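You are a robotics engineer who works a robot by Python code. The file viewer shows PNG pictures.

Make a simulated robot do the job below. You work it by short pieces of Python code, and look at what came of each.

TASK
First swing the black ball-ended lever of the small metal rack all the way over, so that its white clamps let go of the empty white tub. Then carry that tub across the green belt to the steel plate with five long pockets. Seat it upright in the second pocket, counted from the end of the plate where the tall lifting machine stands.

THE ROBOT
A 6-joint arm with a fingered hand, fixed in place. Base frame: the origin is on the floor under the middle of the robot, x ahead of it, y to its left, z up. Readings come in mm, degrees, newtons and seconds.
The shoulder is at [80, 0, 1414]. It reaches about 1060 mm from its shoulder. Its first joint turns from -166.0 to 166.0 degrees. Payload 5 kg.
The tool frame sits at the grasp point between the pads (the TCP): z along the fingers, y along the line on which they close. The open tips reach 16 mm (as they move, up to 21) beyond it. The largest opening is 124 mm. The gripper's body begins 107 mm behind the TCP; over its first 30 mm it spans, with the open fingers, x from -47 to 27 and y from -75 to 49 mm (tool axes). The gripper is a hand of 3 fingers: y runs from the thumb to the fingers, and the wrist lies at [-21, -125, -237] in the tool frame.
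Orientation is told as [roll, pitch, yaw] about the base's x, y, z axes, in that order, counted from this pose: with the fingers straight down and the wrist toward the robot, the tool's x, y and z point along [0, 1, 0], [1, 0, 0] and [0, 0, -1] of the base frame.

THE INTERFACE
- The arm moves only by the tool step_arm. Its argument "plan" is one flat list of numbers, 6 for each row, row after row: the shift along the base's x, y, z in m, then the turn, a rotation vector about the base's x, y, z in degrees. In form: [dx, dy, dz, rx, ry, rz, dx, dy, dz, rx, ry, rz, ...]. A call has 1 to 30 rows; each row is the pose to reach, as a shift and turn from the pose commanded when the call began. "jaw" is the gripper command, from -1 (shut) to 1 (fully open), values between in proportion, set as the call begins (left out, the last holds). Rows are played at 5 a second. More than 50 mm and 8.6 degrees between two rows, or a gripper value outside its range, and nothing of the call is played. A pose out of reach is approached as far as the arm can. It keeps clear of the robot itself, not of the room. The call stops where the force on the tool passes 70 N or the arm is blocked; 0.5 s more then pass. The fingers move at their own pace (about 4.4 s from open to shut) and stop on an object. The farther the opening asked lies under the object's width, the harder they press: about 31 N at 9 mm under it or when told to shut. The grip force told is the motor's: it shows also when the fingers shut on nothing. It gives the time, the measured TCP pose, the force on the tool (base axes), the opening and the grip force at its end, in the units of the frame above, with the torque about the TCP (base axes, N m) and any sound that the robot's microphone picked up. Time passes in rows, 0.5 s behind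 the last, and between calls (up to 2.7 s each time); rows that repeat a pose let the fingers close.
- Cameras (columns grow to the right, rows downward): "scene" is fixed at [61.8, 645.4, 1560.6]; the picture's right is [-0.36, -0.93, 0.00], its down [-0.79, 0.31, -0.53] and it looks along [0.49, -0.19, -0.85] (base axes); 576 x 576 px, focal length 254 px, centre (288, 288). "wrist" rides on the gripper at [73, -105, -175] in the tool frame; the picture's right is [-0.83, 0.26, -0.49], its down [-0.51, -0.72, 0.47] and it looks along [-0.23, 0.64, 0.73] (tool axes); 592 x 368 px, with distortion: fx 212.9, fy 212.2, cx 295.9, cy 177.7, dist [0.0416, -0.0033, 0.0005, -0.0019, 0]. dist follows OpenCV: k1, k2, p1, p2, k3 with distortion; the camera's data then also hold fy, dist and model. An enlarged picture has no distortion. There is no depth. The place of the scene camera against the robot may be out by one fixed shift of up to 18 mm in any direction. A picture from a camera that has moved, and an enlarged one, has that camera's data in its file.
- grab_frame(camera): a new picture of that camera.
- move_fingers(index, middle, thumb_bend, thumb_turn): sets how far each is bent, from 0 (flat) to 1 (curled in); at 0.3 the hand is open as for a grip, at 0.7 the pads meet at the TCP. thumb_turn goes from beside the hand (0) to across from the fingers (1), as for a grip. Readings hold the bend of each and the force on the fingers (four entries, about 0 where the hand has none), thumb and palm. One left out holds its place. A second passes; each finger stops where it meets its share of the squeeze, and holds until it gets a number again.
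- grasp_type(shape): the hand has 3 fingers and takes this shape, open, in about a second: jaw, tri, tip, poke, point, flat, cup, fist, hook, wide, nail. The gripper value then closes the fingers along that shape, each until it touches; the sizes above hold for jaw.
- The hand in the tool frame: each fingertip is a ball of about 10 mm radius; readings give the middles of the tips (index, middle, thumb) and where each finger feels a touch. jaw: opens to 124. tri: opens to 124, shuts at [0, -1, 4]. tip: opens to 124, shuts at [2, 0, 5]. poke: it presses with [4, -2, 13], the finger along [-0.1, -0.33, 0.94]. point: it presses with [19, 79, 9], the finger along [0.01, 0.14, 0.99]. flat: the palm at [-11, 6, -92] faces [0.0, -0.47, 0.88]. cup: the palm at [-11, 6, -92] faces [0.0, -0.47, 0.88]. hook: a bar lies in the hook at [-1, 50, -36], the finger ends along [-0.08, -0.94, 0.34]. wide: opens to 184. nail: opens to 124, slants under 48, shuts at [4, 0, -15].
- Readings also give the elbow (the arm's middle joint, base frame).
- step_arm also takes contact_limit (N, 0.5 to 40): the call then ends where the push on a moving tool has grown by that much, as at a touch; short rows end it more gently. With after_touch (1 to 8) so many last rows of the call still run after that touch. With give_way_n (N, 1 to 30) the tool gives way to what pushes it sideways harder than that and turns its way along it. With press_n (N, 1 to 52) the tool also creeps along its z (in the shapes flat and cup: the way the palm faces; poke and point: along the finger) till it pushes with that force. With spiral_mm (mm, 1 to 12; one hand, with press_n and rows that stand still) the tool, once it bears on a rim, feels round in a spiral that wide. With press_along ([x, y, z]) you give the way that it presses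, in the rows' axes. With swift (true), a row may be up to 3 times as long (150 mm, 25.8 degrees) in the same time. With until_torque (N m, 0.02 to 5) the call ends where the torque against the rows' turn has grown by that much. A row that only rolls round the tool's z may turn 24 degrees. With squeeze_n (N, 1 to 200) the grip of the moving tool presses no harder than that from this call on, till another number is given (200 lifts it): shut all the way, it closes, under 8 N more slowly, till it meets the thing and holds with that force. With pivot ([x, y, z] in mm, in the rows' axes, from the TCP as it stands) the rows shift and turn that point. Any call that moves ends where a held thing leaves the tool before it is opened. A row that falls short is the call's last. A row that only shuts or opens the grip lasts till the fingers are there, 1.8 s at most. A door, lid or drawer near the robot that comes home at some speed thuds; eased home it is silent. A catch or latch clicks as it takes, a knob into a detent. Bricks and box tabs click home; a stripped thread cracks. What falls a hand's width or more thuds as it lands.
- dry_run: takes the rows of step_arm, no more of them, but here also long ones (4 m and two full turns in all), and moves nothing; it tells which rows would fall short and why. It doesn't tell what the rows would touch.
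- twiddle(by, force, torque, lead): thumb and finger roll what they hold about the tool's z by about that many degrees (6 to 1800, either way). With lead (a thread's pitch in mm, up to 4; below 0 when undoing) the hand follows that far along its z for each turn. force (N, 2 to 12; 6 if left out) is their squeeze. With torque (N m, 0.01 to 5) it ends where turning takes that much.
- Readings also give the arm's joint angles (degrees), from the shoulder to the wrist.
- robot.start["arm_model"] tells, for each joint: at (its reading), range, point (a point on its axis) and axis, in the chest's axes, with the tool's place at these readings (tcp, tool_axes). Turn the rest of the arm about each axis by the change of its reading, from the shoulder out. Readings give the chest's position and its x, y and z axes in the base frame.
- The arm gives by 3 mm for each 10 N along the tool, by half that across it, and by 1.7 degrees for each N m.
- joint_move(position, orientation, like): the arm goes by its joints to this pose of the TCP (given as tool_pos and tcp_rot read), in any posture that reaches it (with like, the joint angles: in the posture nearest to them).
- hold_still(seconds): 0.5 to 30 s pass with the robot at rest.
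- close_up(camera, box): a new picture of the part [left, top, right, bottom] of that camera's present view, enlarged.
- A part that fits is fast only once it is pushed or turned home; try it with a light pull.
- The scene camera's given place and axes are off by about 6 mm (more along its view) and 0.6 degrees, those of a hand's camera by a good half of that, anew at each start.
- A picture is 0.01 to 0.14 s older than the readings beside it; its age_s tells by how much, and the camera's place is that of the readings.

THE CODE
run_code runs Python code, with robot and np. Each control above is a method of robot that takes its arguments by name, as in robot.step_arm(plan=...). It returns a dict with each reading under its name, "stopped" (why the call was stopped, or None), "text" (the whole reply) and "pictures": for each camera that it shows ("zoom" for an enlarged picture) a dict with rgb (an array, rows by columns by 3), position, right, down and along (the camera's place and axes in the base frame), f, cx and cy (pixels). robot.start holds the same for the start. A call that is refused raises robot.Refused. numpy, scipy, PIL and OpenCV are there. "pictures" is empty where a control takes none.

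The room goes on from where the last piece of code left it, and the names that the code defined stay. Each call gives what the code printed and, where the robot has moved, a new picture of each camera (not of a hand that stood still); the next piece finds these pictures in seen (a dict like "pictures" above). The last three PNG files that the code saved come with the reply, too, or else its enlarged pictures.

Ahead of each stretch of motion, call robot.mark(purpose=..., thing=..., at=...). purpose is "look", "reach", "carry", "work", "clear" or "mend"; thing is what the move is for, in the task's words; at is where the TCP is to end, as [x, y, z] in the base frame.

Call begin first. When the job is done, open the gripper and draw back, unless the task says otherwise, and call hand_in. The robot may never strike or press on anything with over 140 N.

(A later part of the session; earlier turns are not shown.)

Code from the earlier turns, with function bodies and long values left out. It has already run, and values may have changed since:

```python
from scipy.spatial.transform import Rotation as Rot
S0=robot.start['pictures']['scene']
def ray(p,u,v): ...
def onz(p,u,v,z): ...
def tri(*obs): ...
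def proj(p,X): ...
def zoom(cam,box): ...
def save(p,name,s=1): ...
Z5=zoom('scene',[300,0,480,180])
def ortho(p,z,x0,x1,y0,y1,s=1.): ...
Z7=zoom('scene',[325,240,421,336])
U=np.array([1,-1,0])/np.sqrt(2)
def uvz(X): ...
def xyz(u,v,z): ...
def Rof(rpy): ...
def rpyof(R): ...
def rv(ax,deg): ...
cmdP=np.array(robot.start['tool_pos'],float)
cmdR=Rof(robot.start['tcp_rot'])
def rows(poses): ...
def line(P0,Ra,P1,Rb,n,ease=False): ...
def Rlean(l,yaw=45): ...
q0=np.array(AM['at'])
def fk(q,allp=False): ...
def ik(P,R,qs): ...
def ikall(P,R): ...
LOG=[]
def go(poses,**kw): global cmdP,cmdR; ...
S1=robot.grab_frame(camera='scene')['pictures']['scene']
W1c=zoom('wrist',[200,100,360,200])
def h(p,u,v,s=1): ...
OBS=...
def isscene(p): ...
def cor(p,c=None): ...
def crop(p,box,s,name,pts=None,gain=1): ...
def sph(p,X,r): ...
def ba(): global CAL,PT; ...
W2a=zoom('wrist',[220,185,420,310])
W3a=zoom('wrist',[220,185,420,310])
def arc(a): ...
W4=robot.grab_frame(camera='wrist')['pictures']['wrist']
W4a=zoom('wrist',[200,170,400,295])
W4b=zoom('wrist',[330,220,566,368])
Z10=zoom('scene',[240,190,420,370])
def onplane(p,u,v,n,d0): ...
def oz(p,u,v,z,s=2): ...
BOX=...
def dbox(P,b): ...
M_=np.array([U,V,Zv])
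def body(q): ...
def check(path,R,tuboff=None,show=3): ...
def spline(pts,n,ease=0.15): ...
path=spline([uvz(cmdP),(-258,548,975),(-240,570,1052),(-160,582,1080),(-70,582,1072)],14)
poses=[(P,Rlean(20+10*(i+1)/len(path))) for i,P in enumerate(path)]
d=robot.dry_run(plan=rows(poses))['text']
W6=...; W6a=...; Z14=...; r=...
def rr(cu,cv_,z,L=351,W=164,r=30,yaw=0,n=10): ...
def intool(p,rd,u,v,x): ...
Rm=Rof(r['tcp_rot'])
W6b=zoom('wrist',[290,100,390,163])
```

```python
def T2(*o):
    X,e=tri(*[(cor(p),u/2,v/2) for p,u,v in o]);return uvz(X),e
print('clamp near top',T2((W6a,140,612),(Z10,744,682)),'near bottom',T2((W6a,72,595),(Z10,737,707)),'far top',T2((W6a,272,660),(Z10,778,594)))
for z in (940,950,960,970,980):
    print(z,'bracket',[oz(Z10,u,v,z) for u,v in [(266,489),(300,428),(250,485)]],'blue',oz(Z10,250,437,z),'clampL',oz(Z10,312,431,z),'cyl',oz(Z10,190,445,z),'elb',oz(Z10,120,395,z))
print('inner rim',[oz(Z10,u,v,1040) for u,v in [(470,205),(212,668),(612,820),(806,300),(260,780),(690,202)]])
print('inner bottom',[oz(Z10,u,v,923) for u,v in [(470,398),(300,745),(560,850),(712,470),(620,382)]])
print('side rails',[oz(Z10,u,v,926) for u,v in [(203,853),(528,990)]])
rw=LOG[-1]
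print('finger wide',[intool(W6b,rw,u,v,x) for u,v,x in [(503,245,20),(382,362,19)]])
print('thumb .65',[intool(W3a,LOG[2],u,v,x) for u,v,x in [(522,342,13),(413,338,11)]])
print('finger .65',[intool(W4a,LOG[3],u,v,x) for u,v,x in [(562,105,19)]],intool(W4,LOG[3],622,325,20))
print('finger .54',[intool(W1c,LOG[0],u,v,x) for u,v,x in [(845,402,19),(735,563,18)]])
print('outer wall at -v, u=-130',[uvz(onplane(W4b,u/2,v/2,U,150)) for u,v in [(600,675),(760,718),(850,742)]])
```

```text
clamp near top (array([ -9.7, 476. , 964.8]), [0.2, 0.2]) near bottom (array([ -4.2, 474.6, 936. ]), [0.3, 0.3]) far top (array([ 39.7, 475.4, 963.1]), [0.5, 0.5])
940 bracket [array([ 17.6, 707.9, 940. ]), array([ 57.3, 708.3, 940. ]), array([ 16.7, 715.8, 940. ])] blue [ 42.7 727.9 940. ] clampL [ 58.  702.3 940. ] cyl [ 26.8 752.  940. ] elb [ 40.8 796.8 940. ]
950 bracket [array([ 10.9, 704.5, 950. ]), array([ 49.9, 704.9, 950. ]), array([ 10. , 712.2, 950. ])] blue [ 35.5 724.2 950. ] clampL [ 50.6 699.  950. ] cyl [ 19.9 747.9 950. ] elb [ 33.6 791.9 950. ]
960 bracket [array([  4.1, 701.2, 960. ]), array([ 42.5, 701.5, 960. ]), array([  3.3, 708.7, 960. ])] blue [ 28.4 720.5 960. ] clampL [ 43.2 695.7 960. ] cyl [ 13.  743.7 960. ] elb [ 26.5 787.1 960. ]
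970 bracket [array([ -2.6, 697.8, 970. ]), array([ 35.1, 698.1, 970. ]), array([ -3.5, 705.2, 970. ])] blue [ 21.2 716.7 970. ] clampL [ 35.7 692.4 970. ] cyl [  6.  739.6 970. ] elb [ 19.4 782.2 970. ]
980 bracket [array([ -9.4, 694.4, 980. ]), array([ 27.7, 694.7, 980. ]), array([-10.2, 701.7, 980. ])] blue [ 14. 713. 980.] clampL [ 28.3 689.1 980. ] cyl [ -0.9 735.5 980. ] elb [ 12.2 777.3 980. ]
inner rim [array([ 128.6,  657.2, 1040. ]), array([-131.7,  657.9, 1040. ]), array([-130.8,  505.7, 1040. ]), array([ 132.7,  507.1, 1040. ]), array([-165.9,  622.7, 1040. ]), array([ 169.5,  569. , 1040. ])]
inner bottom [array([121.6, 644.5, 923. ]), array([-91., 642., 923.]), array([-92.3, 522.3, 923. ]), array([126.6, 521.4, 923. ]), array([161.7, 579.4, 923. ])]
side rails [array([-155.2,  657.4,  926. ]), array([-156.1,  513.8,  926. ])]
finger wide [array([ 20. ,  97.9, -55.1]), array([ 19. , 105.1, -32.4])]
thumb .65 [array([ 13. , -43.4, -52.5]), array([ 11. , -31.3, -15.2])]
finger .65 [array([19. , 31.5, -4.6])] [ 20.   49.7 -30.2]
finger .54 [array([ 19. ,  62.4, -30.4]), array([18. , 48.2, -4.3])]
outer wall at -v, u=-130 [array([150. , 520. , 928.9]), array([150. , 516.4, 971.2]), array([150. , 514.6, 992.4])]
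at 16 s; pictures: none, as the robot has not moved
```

```python
def Rp(l,al,dr=6.9): return rv(U,-dr)@Rlean(l)@rv([1,0,0],al)
def pinch(R,D,u0=-15): return xyz(u0,657.5+1.2-D*np.tan(np.radians(6.9)),1040-D)-R@np.array([0,0,4.5])
for l in (30,35):
  for al in (3,7):
    for D in (55,62):
        R=Rp(l,al);P=pinch(R,D)
        rim=np.array([R.T@(xyz(u,657.5,1040)-P) for u in np.arange(-170,100,1.)])
        ax=np.linspace([0,-17,-101],[0,-41,-51],50)
        g=np.linalg.norm(rim[:,None]-ax[None],axis=2).min()-19
        e=rim[np.argmin(abs(rim[:,0]-22))]
        print(l,al,D,uvz(P),'thenar gap',round(g,1),'palm gap',round((e-[-11,6,-92])@[0,-.47,.88],1),e,[q for q in ikall(P+xyz(896,210-581.7,-18),R) if q[5]<0 and q[1]>0])
RG_=Rp(33,6);PG=pinch(RG_,60);print(uvz(PG),rpyof(RG_));g=uvz(PG)
toff=np.array([1,581.7,1040])-g
check([PG]+spline([g,g+(0,2,60),(50,670,1105),(230,680,1140),(440,620,1150),(600,440,1130),(730,310,1085),(850,282,1030)],30),RG_,toff,2)
```

```text
30 3 55 [-17.2 652.7 988.8] thenar gap 9.3 palm gap 23.1 [ 21.7  -5.2 -71.7] [array([ 33.9,  54.9,   0. ,  40.6,  24.8, -65.2, -94.3])]
30 3 62 [-17.2 651.9 981.8] thenar gap 5.5 palm gap 16.2 [ 21.7  -5.6 -79.8] [array([ 34. ,  54.9,   0. ,  39.5,  25. , -64.2, -94.9])]
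30 7 55 [-17.2 653.1 988.8] thenar gap 5.4 palm gap 26.1 [ 21.7 -10.5 -71.1] [array([ 32.5,  54.9,   0. ,  41.2,  19.5, -65. , -90.7])]
30 7 62 [-17.2 652.2 981.8] thenar gap 1.2 palm gap 19.5 [ 21.7 -11.5 -79.2] [array([ 32.6,  54.9,   0. ,  40.1,  19.7, -64.1, -91.2])]
35 3 55 [-17.6 652.7 988.6] thenar gap 7.2 palm gap 17.4 [ 22.4  -5.5 -78.4] [array([ 33.7,  50. ,   0. ,  48.6,  24.5, -63.8, -95.6])]
35 3 62 [-17.6 651.9 981.6] thenar gap 3.3 palm gap 10.5 [ 21.6  -6.  -86.5] [array([ 33.8,  49.9,   0. ,  47.7,  24.7, -62.9, -96.2])]
35 7 55 [-17.6 653.  988.6] thenar gap 3.1 palm gap 20.6 [ 22.4 -11.3 -77.9] [array([ 32.2,  50. ,   0. ,  49.2,  19. , -63.5, -91.9])]
35 7 62 [-17.6 652.2 981.6] thenar gap -1.3 palm gap 14.0 [ 21.6 -12.3 -85.9] [array([ 32.3,  49.9,   0. ,  48.3,  19.2, -62.6, -92.3])]
[-17.4 652.4 983.7] [-33.5  11.9  41.7]
0 [-17.4 652.4 983.7] q2,q5 [  26.7 -100.9] 0 {'guard': (3, 'fore'), 'rail': (201, 'elbow'), 'tub': {'guard': 30, 'rail': 78, 'mach': 493, 'tub3': 685, 'belt': 83}}
2 [ -17.4  652.9 1015.2] q2,q5 [  28.7 -104.1] 0 {'guard': (6, 'fore'), 'rail': (207, 'elbow'), 'tub': {'guard': 30, 'rail': 80, 'mach': 493, 'tub3': 686, 'belt': 87}}
4 [   2.9  660.8 1076.8] q2,q5 [  33.3 -109.1] 0 {'guard': (4, 'fore'), 'rail': (213, 'elbow'), 'tub': {'guard': 39, 'rail': 82, 'mach': 473, 'tub3': 683, 'belt': 109}}
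6 [  77.1  672.6 1114.1] q2,q5 [  35.8 -110. ] 0 {'guard': (-2, 'fore'), 'rail': (189, 'elbow'), 'tub': {'guard': 59, 'rail': 86, 'mach': 399, 'tub3': 643, 'belt': 126}}
8 [ 159.5  678.2 1131.9] q2,q5 [  37.2 -108.9] 0 {'guard': (-3, 'fore'), 'rail': (156, 'elbow'), 'tub': {'guard': 65, 'rail': 102, 'mach': 316, 'tub3': 597, 'belt': 144}}
10 [ 243.6  679.6 1141. ] q2,q5 [  38.6 -106.7] 0 {'guard': (0, 'fore'), 'rail': (124, 'elbow'), 'tub': {'guard': 67, 'rail': 110, 'mach': 232, 'tub3': 551, 'belt': 153}}
12 [ 326.5  664.9 1146.4] q2,q5 [  39.3 -104.9] 0 {'guard': (8, 'fore'), 'rail': (96, 'elbow'), 'tub': {'guard': 54, 'rail': 105, 'mach': 149, 'tub3': 500, 'belt': 159}}
14 [ 405.9  636.1 1149.6] q2,q5 [  39.6 -103.6] 0 {'guard': (33, 'fore'), 'rail': (75, 'elbow'), 'tub': {'guard': 89, 'rail': 94, 'mach': 70, 'tub3': 445, 'belt': 162}}
16 [ 477.8  592.6 1148.8] q2,q5 [  39.2 -102.7] 0 {'guard': (83, 'fore'), 'rail': (63, 'elbow'), 'tub': {'guard': 156, 'rail': 95, 'mach': 0, 'tub3': 386, 'belt': 161}}
18 [ 531.9  528.  1142.5] q2,q5 [  36.8 -103.3] 0 {'guard': (137, 'fore'), 'rail': (49, 'elbow'), 'tub': {'guard': 210, 'rail': 121, 'mach': 31, 'tub3': 315, 'belt': 155}}
20 [ 582.1  460.5 1133.4] q2,q5 [  34.9 -103.3] 0 {'guard': (187, 'elbow'), 'rail': (40, 'elbow'), 'tub': {'guard': 258, 'rail': 157, 'mach': 98, 'tub3': 247, 'belt': 146}}
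22 [ 636.5  397.  1120.8] q2,q5 [  34.5 -101.4] 0 {'guard': (228, 'elbow'), 'rail': (38, 'elbow'), 'tub': {'guard': 312, 'rail': 203, 'mach': 162, 'tub3': 182, 'belt': 133}}
24 [ 691.   335.7 1100.6] q2,q5 [ 35.  -97.9] 0 {'guard': (264, 'upper'), 'rail': (40, 'elbow'), 'tub': {'guard': 377, 'rail': 252, 'mach': 223, 'tub3': 119, 'belt': 113}}
26 [ 760.7  298.7 1072.2] q2,q5 [ 38.8 -90.3] 0 {'guard': (290, 'upper'), 'rail': (63, 'elbow'), 'tub': {'guard': 453, 'rail': 317, 'mach': 260, 'tub3': 81, 'belt': 85}}
28 [ 821.8  284.  1043.8] q2,q5 [ 44.4 -81.4] 0 {'guard': (309, 'upper'), 'rail': (101, 'elbow'), 'tub': {'guard': 516, 'rail': 372, 'mach': 275, 'tub3': 59, 'belt': 56}}
30 [ 850.  282. 1030.] q2,q5 [ 48.  -76.3] 0 {'guard': (318, 'upper'), 'rail': (127, 'elbow'), 'tub': {'guard': 543, 'rail': 398, 'mach': 277, 'tub3': 55, 'belt': 48}}
at 16 s; pictures: none, as the robot has not moved
```

```python
S6=robot.grab_frame(camera='scene')['pictures']['scene']
def drawarm(p,q,name,rad=40):
    P,R,pts=fk(q,True);f0,wr=pts[3],pts[4];d=(wr-f0)/np.linalg.norm(wr-f0)
    L=[sph(cor(p),wr-d*t,rad) for t in np.arange(0,340,60)]+[sph(cor(p),pts[2],55)]
    crop(p,(100,176,576,576),2.4,name,np.concatenate(L))
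drawarm(S0,q0,'a.png');drawarm(S1,np.array(LOG[0]['joint angles']),'b.png');drawarm(S6,np.array(LOG[-1]['joint angles']),'c.png')
def foreclr(P,R,top=1122,un=-35):
    q=[x for x in ikall(P,R) if x[5]<0 and -66<x[1]<124][0]
    _,_,pts=fk(q,True);f0,wr=pts[3],pts[4];d=(wr-f0)/np.linalg.norm(wr-f0);ts=np.arange(0,340,5)
    ds=dbox(np.array([M_@(wr-d*t) for t in ts]),([un,458,880],[175,469,top]));i=ds.argmin()
    return round(ds[i]),int(ts[i]),round(q[5])
for l in (28,33,38,43):
    print(l,[(al,foreclr(pinch(Rp(l,al),60-(l-33)),Rp(l,al))) for al in (-7,-3,0,3,6)])
```

```text
28 [(-7, (47, 115, -90)), (-3, (45, 130, -94)), (0, (43, 145, -96)), (3, (41, 160, -99)), (6, (39, 170, -101))]
33 [(-7, (58, 115, -90)), (-3, (57, 135, -93)), (0, (55, 150, -96)), (3, (54, 165, -99)), (6, (52, 175, -101))]
38 [(-7, (70, 120, -90)), (-3, (69, 140, -93)), (0, (68, 155, -96)), (3, (67, 165, -98)), (6, (65, 180, -100))]
43 [(-7, (81, 125, -89)), (-3, (81, 145, -93)), (0, (80, 160, -95)), (3, (79, 175, -98)), (6, (78, 185, -100))]
at 16 s; pictures: a.png, b.png, c.png
```

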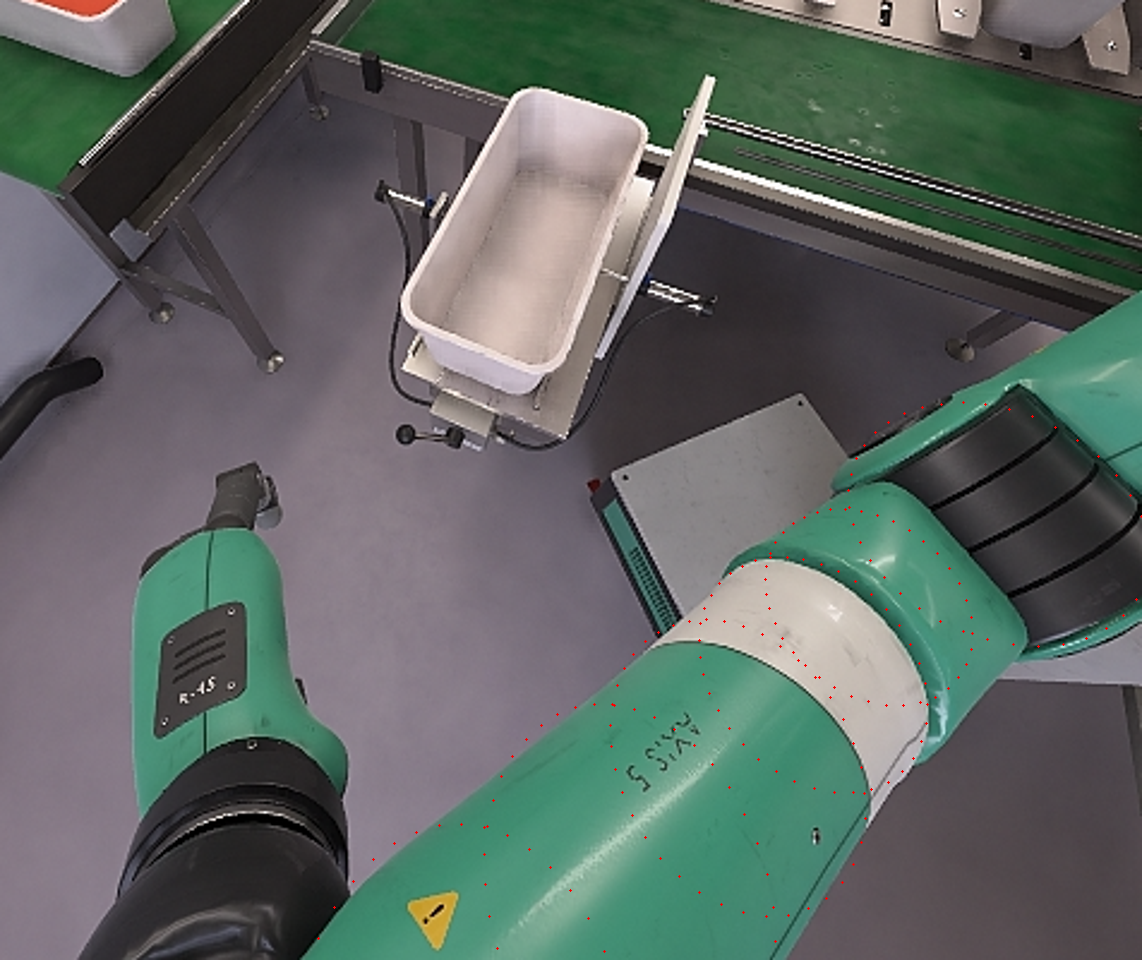

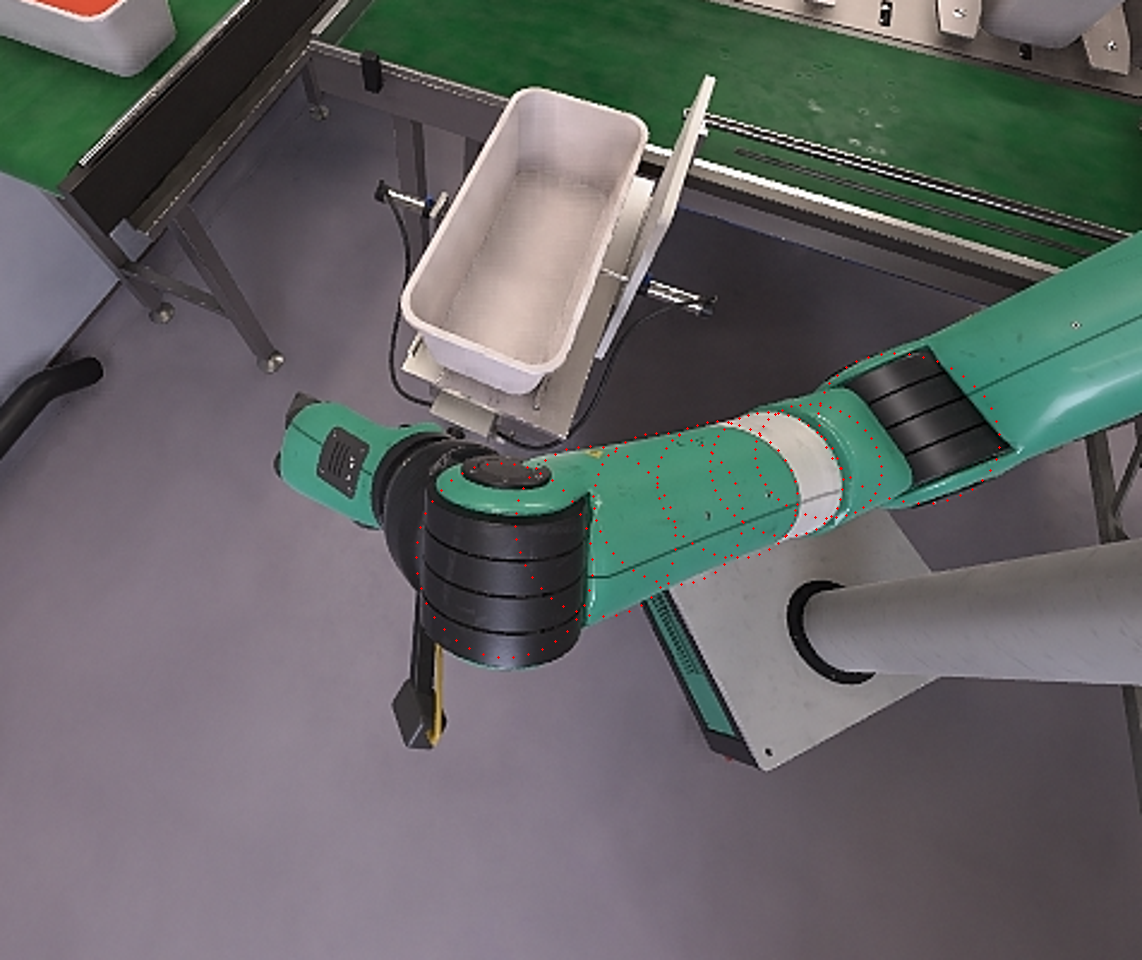

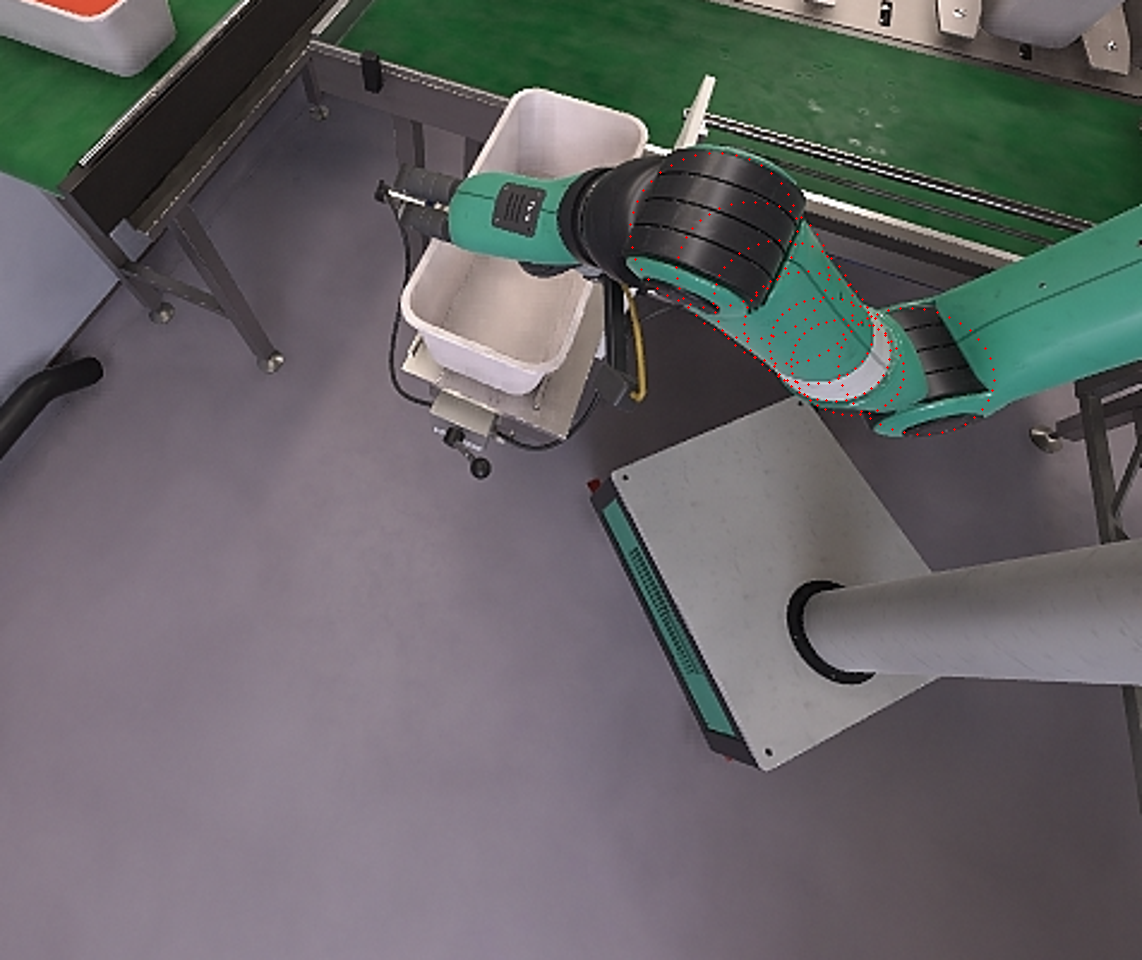

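```python
def clr2(P,R,q):
    q,e=ik(P,R,q)
    _,_,pts=fk(q,True);f0,wr=pts[3],pts[4];d=(wr-f0)/np.linalg.norm(wr-f0);ts=np.arange(0,340,5)
    ds=dbox(np.array([M_@(wr-d*t) for t in ts]),([-33,458,880],[175,469,1122]))
    return round(ds.min()-40),round(q[5])
for l,al,D in [(38,2,58),(38,5,57),(40,3,56)]:
    R=Rp(l,al);P=pinch(R,D)
    rim=np.array([R.T@(xyz(u,657.5,1040)-P) for u in np.arange(-170,100,1.)]);ax=np.linspace([0,-17,-101],[0,-41,-51],50)
    e=rim[np.argmin(abs(rim[:,0]-22))]
    print(l,al,D,uvz(P),'thenar',round(np.linalg.norm(rim[:,None]-ax[None],axis=2).min()-19,1),'palm',round((e-[-11,6,-92])@[0,-.47,.88],1))
    q=[x for x in ikall(P,R) if x[5]<0 and -66<x[1]<124][0]
    for vv in (655,700):
      for z in (1050,1110,1140,1170,1200):
        print(vv,z,[clr2(xyz(u,vv,z),R,q) for u in (-17,40,100,160,240,320,380)])
```

```text
38 2 58 [-17.8 652.3 985.5] thenar 5.1 palm 9.9
655 1050 [(33, -103), (4, -102), (-1, -99), (-2, -97), (-2, -94), (-1, -90), (7, -87)]
655 1110 [(40, -109), (18, -107), (14, -106), (13, -104), (13, -101), (15, -97), (20, -94)]
655 1140 [(42, -111), (22, -110), (17, -109), (16, -107), (16, -104), (19, -100), (24, -97)]
655 1170 [(43, -114), (23, -113), (18, -111), (16, -110), (17, -107), (20, -104), (27, -101)]
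655 1200 [(43, -116), (22, -115), (17, -114), (14, -113), (15, -110), (20, -107), (27, -104)]
700 1050 [(19, -99), (-11, -98), (-17, -96), (-18, -94), (-18, -90), (-16, -87), (-9, -83)]
700 1110 [(25, -105), (3, -104), (-1, -102), (-3, -100), (-2, -97), (0, -93), (6, -90)]
700 1140 [(28, -107), (8, -106), (3, -105), (2, -103), (2, -100), (6, -97), (11, -93)]
700 1170 [(31, -110), (11, -109), (6, -107), (4, -106), (5, -103), (9, -100), (15, -96)]
700 1200 [(32, -112), (12, -111), (7, -110), (4, -108), (5, -106), (10, -102), (17, -99)]
38 5 57 [-17.8 652.6 986.5] thenar 2.3 palm 13.1
655 1050 [(31, -105), (1, -104), (-6, -102), (-6, -99), (-6, -96), (-5, -92), (1, -89)]
655 1110 [(37, -111), (14, -109), (9, -108), (8, -106), (8, -102), (11, -99), (15, -96)]
655 1140 [(39, -113), (18, -112), (13, -111), (11, -109), (12, -106), (15, -102), (19, -99)]
655 1170 [(41, -116), (20, -115), (14, -113), (12, -112), (13, -109), (16, -105), (22, -102)]
655 1200 [(41, -118), (20, -117), (13, -116), (11, -114), (11, -112), (16, -108), (23, -105)]
700 1050 [(18, -102), (-13, -100), (-19, -98), (-21, -96), (-20, -92), (-18, -89), (-13, -85)]
700 1110 [(24, -107), (1, -106), (-4, -104), (-5, -102), (-5, -99), (-2, -95), (3, -92)]
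700 1140 [(27, -109), (6, -108), (1, -107), (-1, -105), (-1, -102), (3, -98), (8, -95)]
700 1170 [(30, -111), (9, -110), (4, -109), (2, -107), (2, -105), (6, -101), (13, -98)]
700 1200 [(34, -113), (12, -113), (5, -112), (3, -110), (3, -107), (8, -104), (16, -101)]
40 3 56 [-17.9 652.6 987.4] thenar 3.9 palm 9.8
655 1050 [(36, -103), (5, -102), (-4, -99), (-5, -97), (-5, -93), (-4, -89), (1, -86)]
655 1110 [(42, -109), (18, -107), (12, -105), (11, -103), (11, -100), (13, -96), (16, -93)]
655 1140 [(44, -111), (22, -110), (16, -108), (14, -106), (14, -103), (17, -100), (21, -97)]
655 1170 [(46, -113), (24, -112), (17, -111), (15, -109), (16, -106), (19, -103), (24, -100)]
655 1200 [(46, -116), (24, -115), (16, -114), (14, -112), (14, -109), (18, -106), (24, -103)]
700 1050 [(22, -100), (-10, -98), (-19, -96), (-20, -94), (-20, -90), (-18, -86), (-14, -83)]
700 1110 [(28, -105), (3, -103), (-3, -102), (-4, -100), (-4, -97), (-2, -93), (2, -90)]
700 1140 [(31, -107), (8, -106), (2, -104), (0, -103), (1, -100), (4, -96), (8, -93)]
700 1170 [(33, -109), (11, -108), (5, -107), (3, -105), (3, -102), (7, -99), (12, -96)]
700 1200 [(35, -111), (13, -111), (7, -109), (4, -108), (4, -105), (9, -102), (15, -99)]
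at 16 s; pictures: none, as the robot has not moved
```

```python
RGp=Rp(38,2);PG=pinch(RGp,59);print(uvz(PG),rpyof(RGp))
dn=Rp(38,0)[:,2]
path=spline([uvz(cmdP),(-76,630,1072),uvz(PG-85*dn)-(0,2,0),uvz(PG-40*dn)],18)
w=Rot.from_matrix(RGp@cmdR.T).as_rotvec()
poses=[(P,Rot.from_rotvec(w*min(1,(i+1)/12)).as_matrix()@cmdR) for i,P in enumerate(path)]
d=robot.dry_run(plan=rows(poses+[(PG,RGp)]))['text'];print(d)
if 'every row' in d:
    robot.mark(purpose='reach',thing='empty white tub',at=[float(x) for x in PG])
    r=go(poses,jaw=-0.63)
    W7=robot.grab_frame(camera='wrist')['pictures']['wrist'];save(W7,'a.png',2)
    Z15=zoom('scene',[230,180,430,380]);save(Z15,'c.png',2)
```

```text
[-17.8 652.1 984.5] [-38.2   8.5  43.8]
every row is in reach
fingertips at the last pose, as now bent (base frame): [[508.0, 557.0, 980.0], [522.0, 545.0, 995.0], [368.0, 413.0, 1015.0]]
clock: 20.0
tool_pos: [434.1, 493.9, 1016.2]
tcp_rot: [-38.1, 8.2, 43.8]
contact_force: [-0.6, -1.0, 0.6]
torque: [0.02, -0.02, 0.0]
gripper_width: 32.3
grasp_force: 0.1
shape: wide
bend: [0.59, 0.59, 0.6, 1.0]
finger forces: [0.0, 0.0, 0.0, 0.0, 0.0, 0.1]
fingertips: [[8.2, 27.6, 5.2], [-15.2, 25.4, 5.0], [0.2, -27.1, 4.3]]
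joint angles: [-69.6, 27.7, 0.0, 95.6, -42.4, -100.7, -6.7]
elbow: [158.6, 211.5, 1065.1]
joints allow a turn about the tool's z of: [70.0, -50.0]
chest position: [-0.6, -0.6, 1414.5]
chest axes: [[1.0, -0.0002, 0.0], [0.0002, 1.0, -0.0001], [0.0, 0.0001, 1.0]]
uvz [ -42.3  656.2 1016.2] cmd [ -42.4  655.9 1015.8] F [ 0.3 -1.1  0.6]
at 20 s; pictures: scene, wrist, a.png, c.png
```

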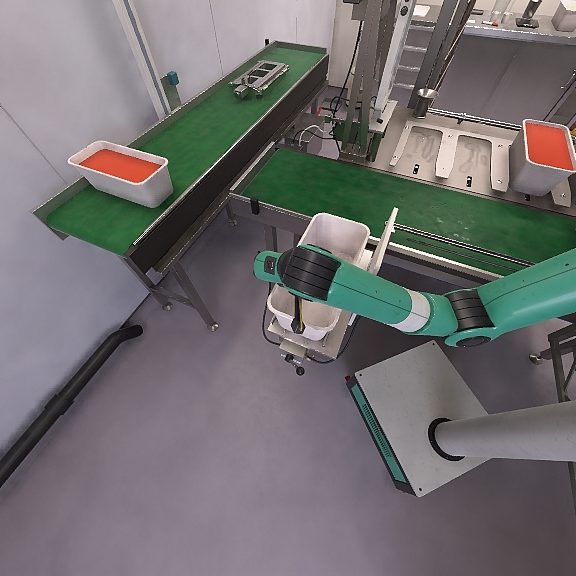

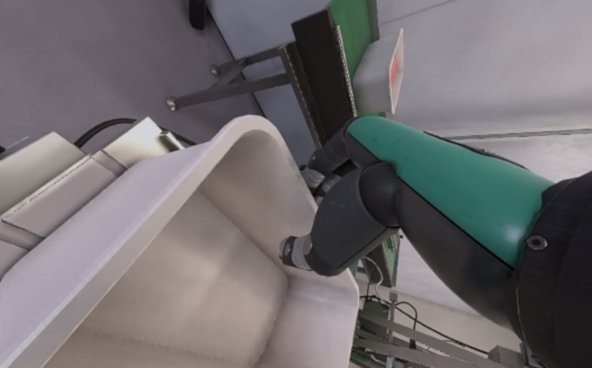

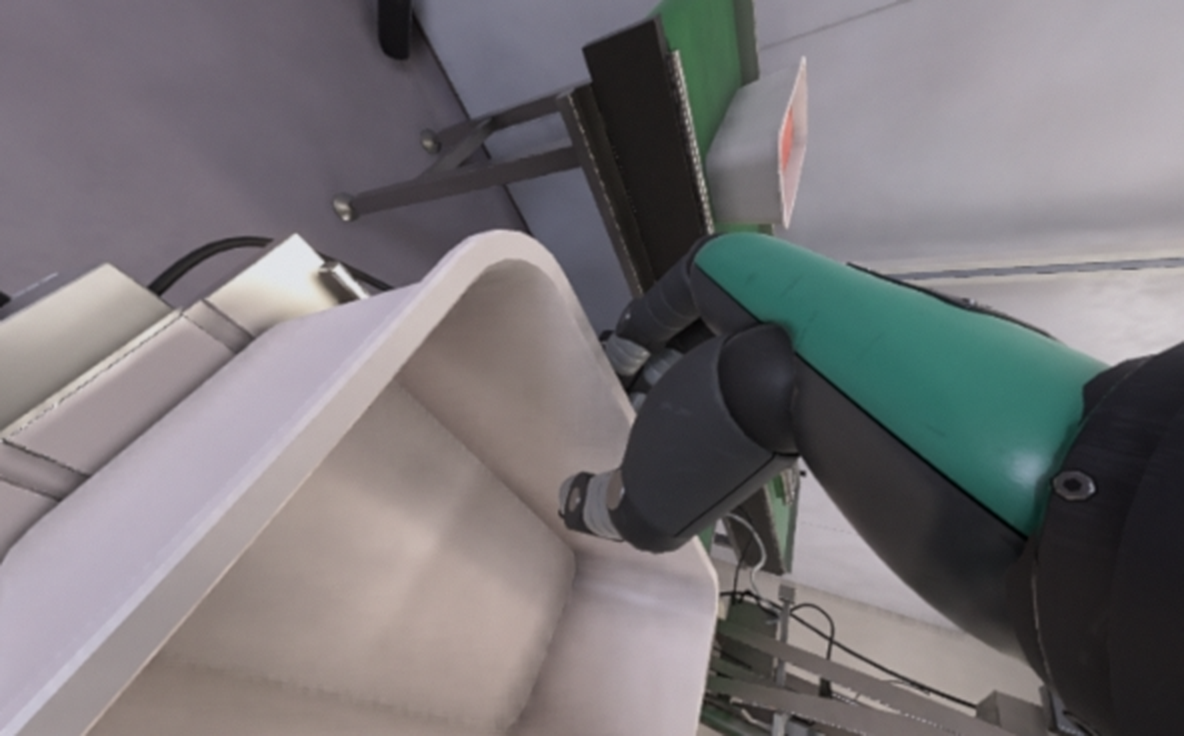

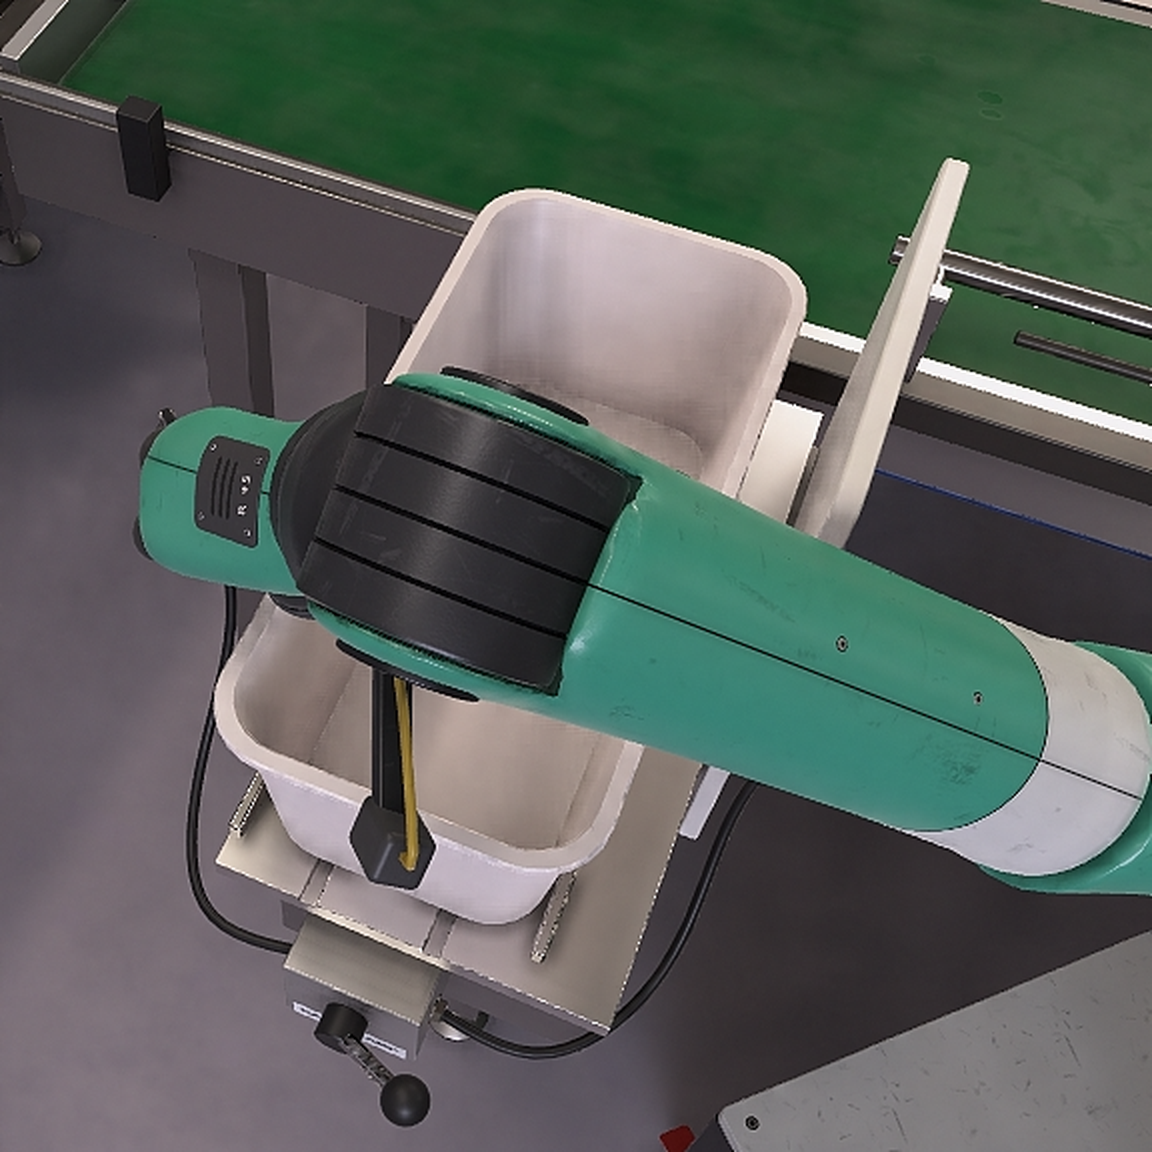

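```python
r=go(line(cmdP,cmdR,PG,RGp,5),contact_limit=4)
if r['stopped'] is None:
    r=go([(cmdP,cmdR)]*3,jaw=-1)
rG=r
W8=robot.grab_frame(camera='wrist')['pictures']['wrist'];save(W8,'a.png',2)
W8z=zoom('wrist',[60,60,460,368]);save(W8z,'b.png',2)
Z16=zoom('scene',[230,180,430,380]);save(Z16,'c.png',2)
```

```text
clock: 22.1
tool_pos: [448.4, 474.9, 984.3]
tcp_rot: [-38.2, 8.1, 43.7]
contact_force: [-0.1, 0.7, 0.8]
torque: [0.01, 0.01, 0.0]
gripper_width: 32.4
grasp_force: 0.2
shape: wide
bend: [0.59, 0.59, 0.6, 1.0]
finger forces: [0.0, 0.1, 0.1, 0.0, 0.0, 0.0]
fingertips: [[8.2, 27.6, 5.2], [-15.2, 25.4, 5.0], [0.2, -27.1, 4.3]]
joint angles: [-67.4, 24.2, 0.0, 95.9, -41.2, -97.1, -5.9]
elbow: [159.1, 191.1, 1050.9]
joints allow a turn about the tool's z of: [70.0, -60.0]
chest position: [-0.6, -0.6, 1414.5]
chest axes: [[1.0, -0.0002, 0.0], [0.0002, 1.0, -0.0001], [0.0, 0.0001, 1.0]]
uvz [-18.7 652.9 984.3] cmd [-17.8 652.1 984.5] F [-0.6  0.4  0.8]
clock: 24.3
tool_pos: [448.1, 475.4, 984.6]
tcp_rot: [-38.0, 8.2, 43.9]
contact_force: [0.5, -0.6, -0.3]
mean force: [0.02, 0.02, 0.31]
torque: [0.05, -0.03, 0.04]
gripper_width: 0.0
grasp_force: 31.0
shape: wide
bend: [0.7, 0.71, 0.7, 1.0]
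finger forces: [19.3, 10.1, 0.1, 0.0, 29.1, 0.1]
fingertips: [[6.8, 7.5, 5.0], [-14.6, 6.4, 5.0], [0.2, -9.9, 3.2]]
touch: [[6.9, 1.2, 5.0], [-15.0, 0.1, 4.7], [-0.3, -2.5, 2.4]]
joint angles: [-67.4, 24.1, 0.0, 95.9, -41.2, -97.0, -5.9]
elbow: [159.1, 191.1, 1050.9]
joints allow a turn about the tool's z of: [70.0, -60.0]
chest position: [-0.6, -0.6, 1414.5]
chest axes: [[1.0, -0.0002, 0.0], [0.0002, 1.0, -0.0001], [0.0, 0.0001, 1.0]]
uvz [-19.3 653.  984.6] cmd [-17.8 652.1 984.5] F [ 0.8 -0.1 -0.3]
at 24 s; pictures: scene, wrist, a.png, b.png, c.png
```

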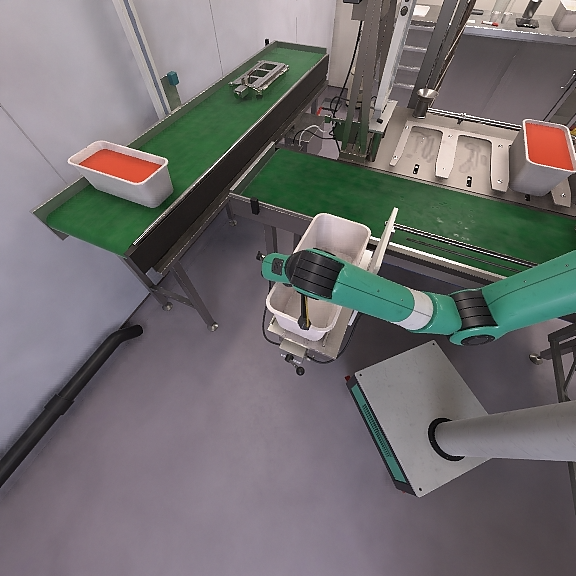

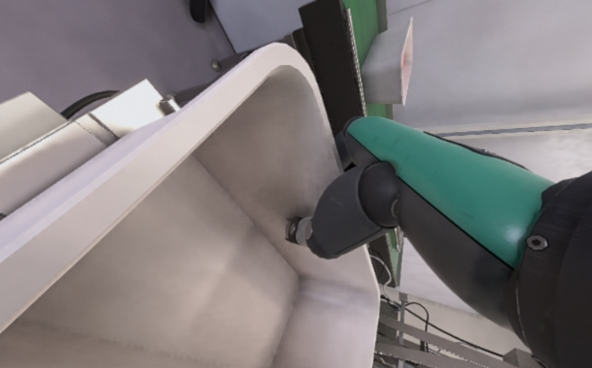

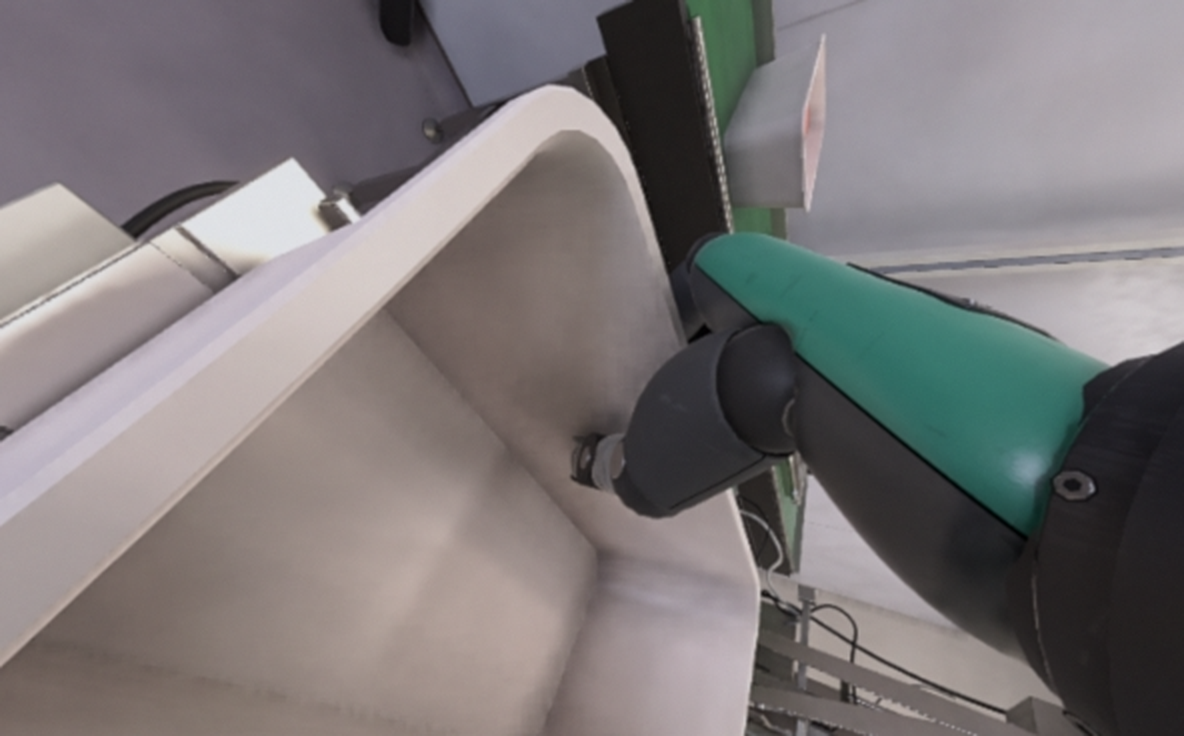

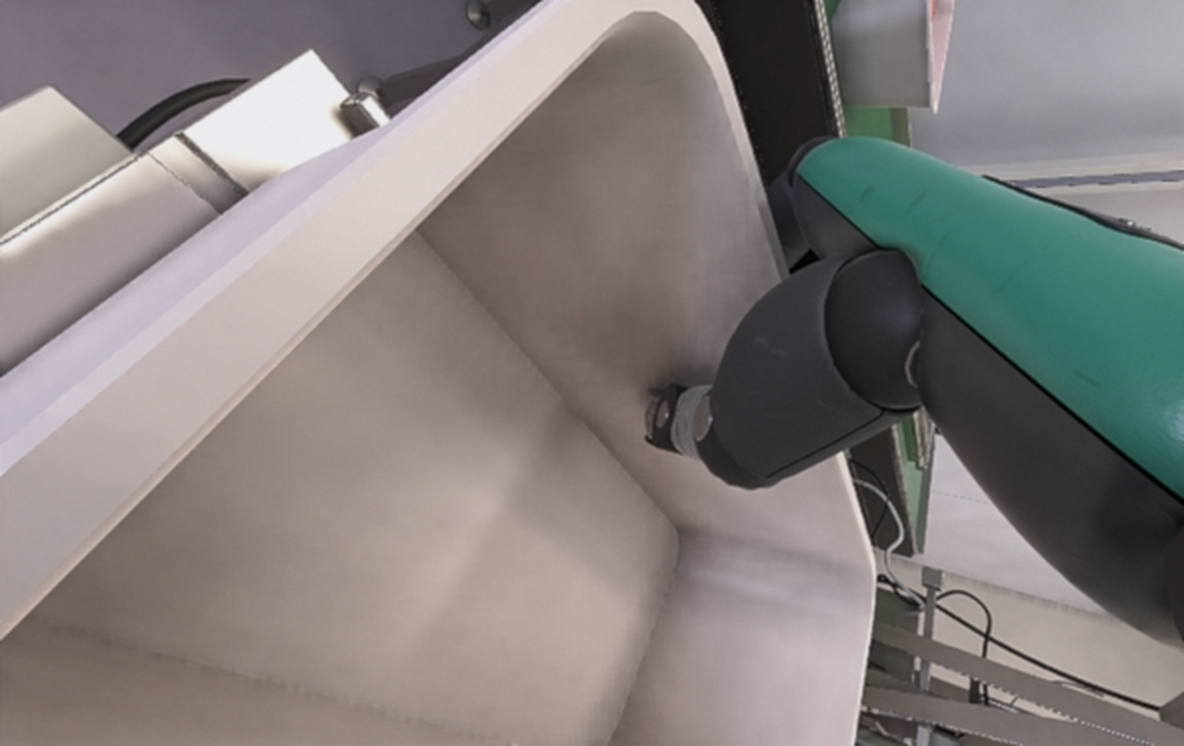

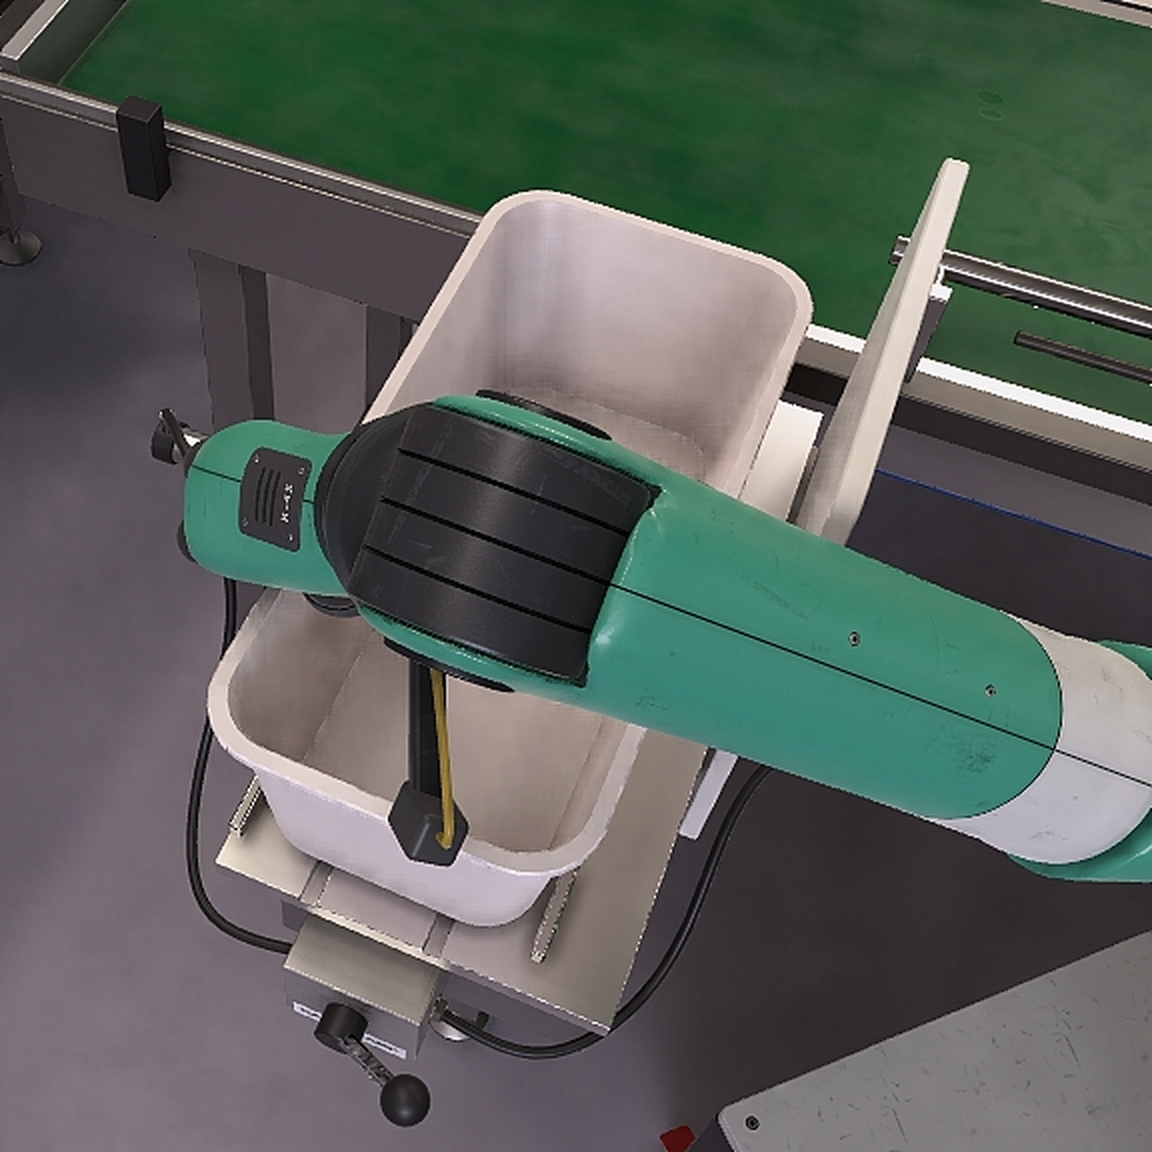

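```python
robot.mark(purpose='carry',thing='empty white tub',at=[float(x) for x in xyz(877,280,967)])
r=go(line(cmdP,cmdR,cmdP+[0,0,95],cmdR,8,True))
W9=robot.grab_frame(camera='wrist')['pictures']['wrist'];save(W9,'a.png',2)
Z17=zoom('scene',[230,160,430,360]);save(Z17,'c.png',2)
```

```text
clock: 26.4
tool_pos: [446.9, 474.2, 1080.4]
tcp_rot: [-38.2, 8.4, 43.9]
contact_force: [0.3, 0.5, -1.8]
torque: [0.1, -0.05, 0.03]
gripper_width: 0.0
grasp_force: 30.7
shape: wide
bend: [0.7, 0.71, 0.7, 1.0]
finger forces: [21.6, 8.3, 0.0, 0.0, 29.9, 0.0]
fingertips: [[7.1, 8.3, 5.3], [-15.5, 6.5, 4.0], [0.8, -9.7, 3.9]]
touch: [[7.4, 1.3, 5.8], [-13.2, -0.7, 4.6], [-0.1, -3.4, 3.6]]
joint angles: [-67.4, 30.7, 0.0, 101.7, -43.0, -106.5, -14.6]
elbow: [173.8, 225.3, 1077.3]
joints allow a turn about the tool's z of: [70.0, -30.0]
chest position: [-0.5, -0.5, 1414.5]
chest axes: [[1.0, -0.0002, -0.0001], [0.0002, 1.0, -0.0001], [0.0001, 0.0001, 1.0]]
uvz [ -19.3  651.3 1080.4] cmd [ -17.8  652.1 1079.5] F [-0.1  0.6 -1.8]
at 26 s; pictures: scene, wrist, a.png, c.png
```

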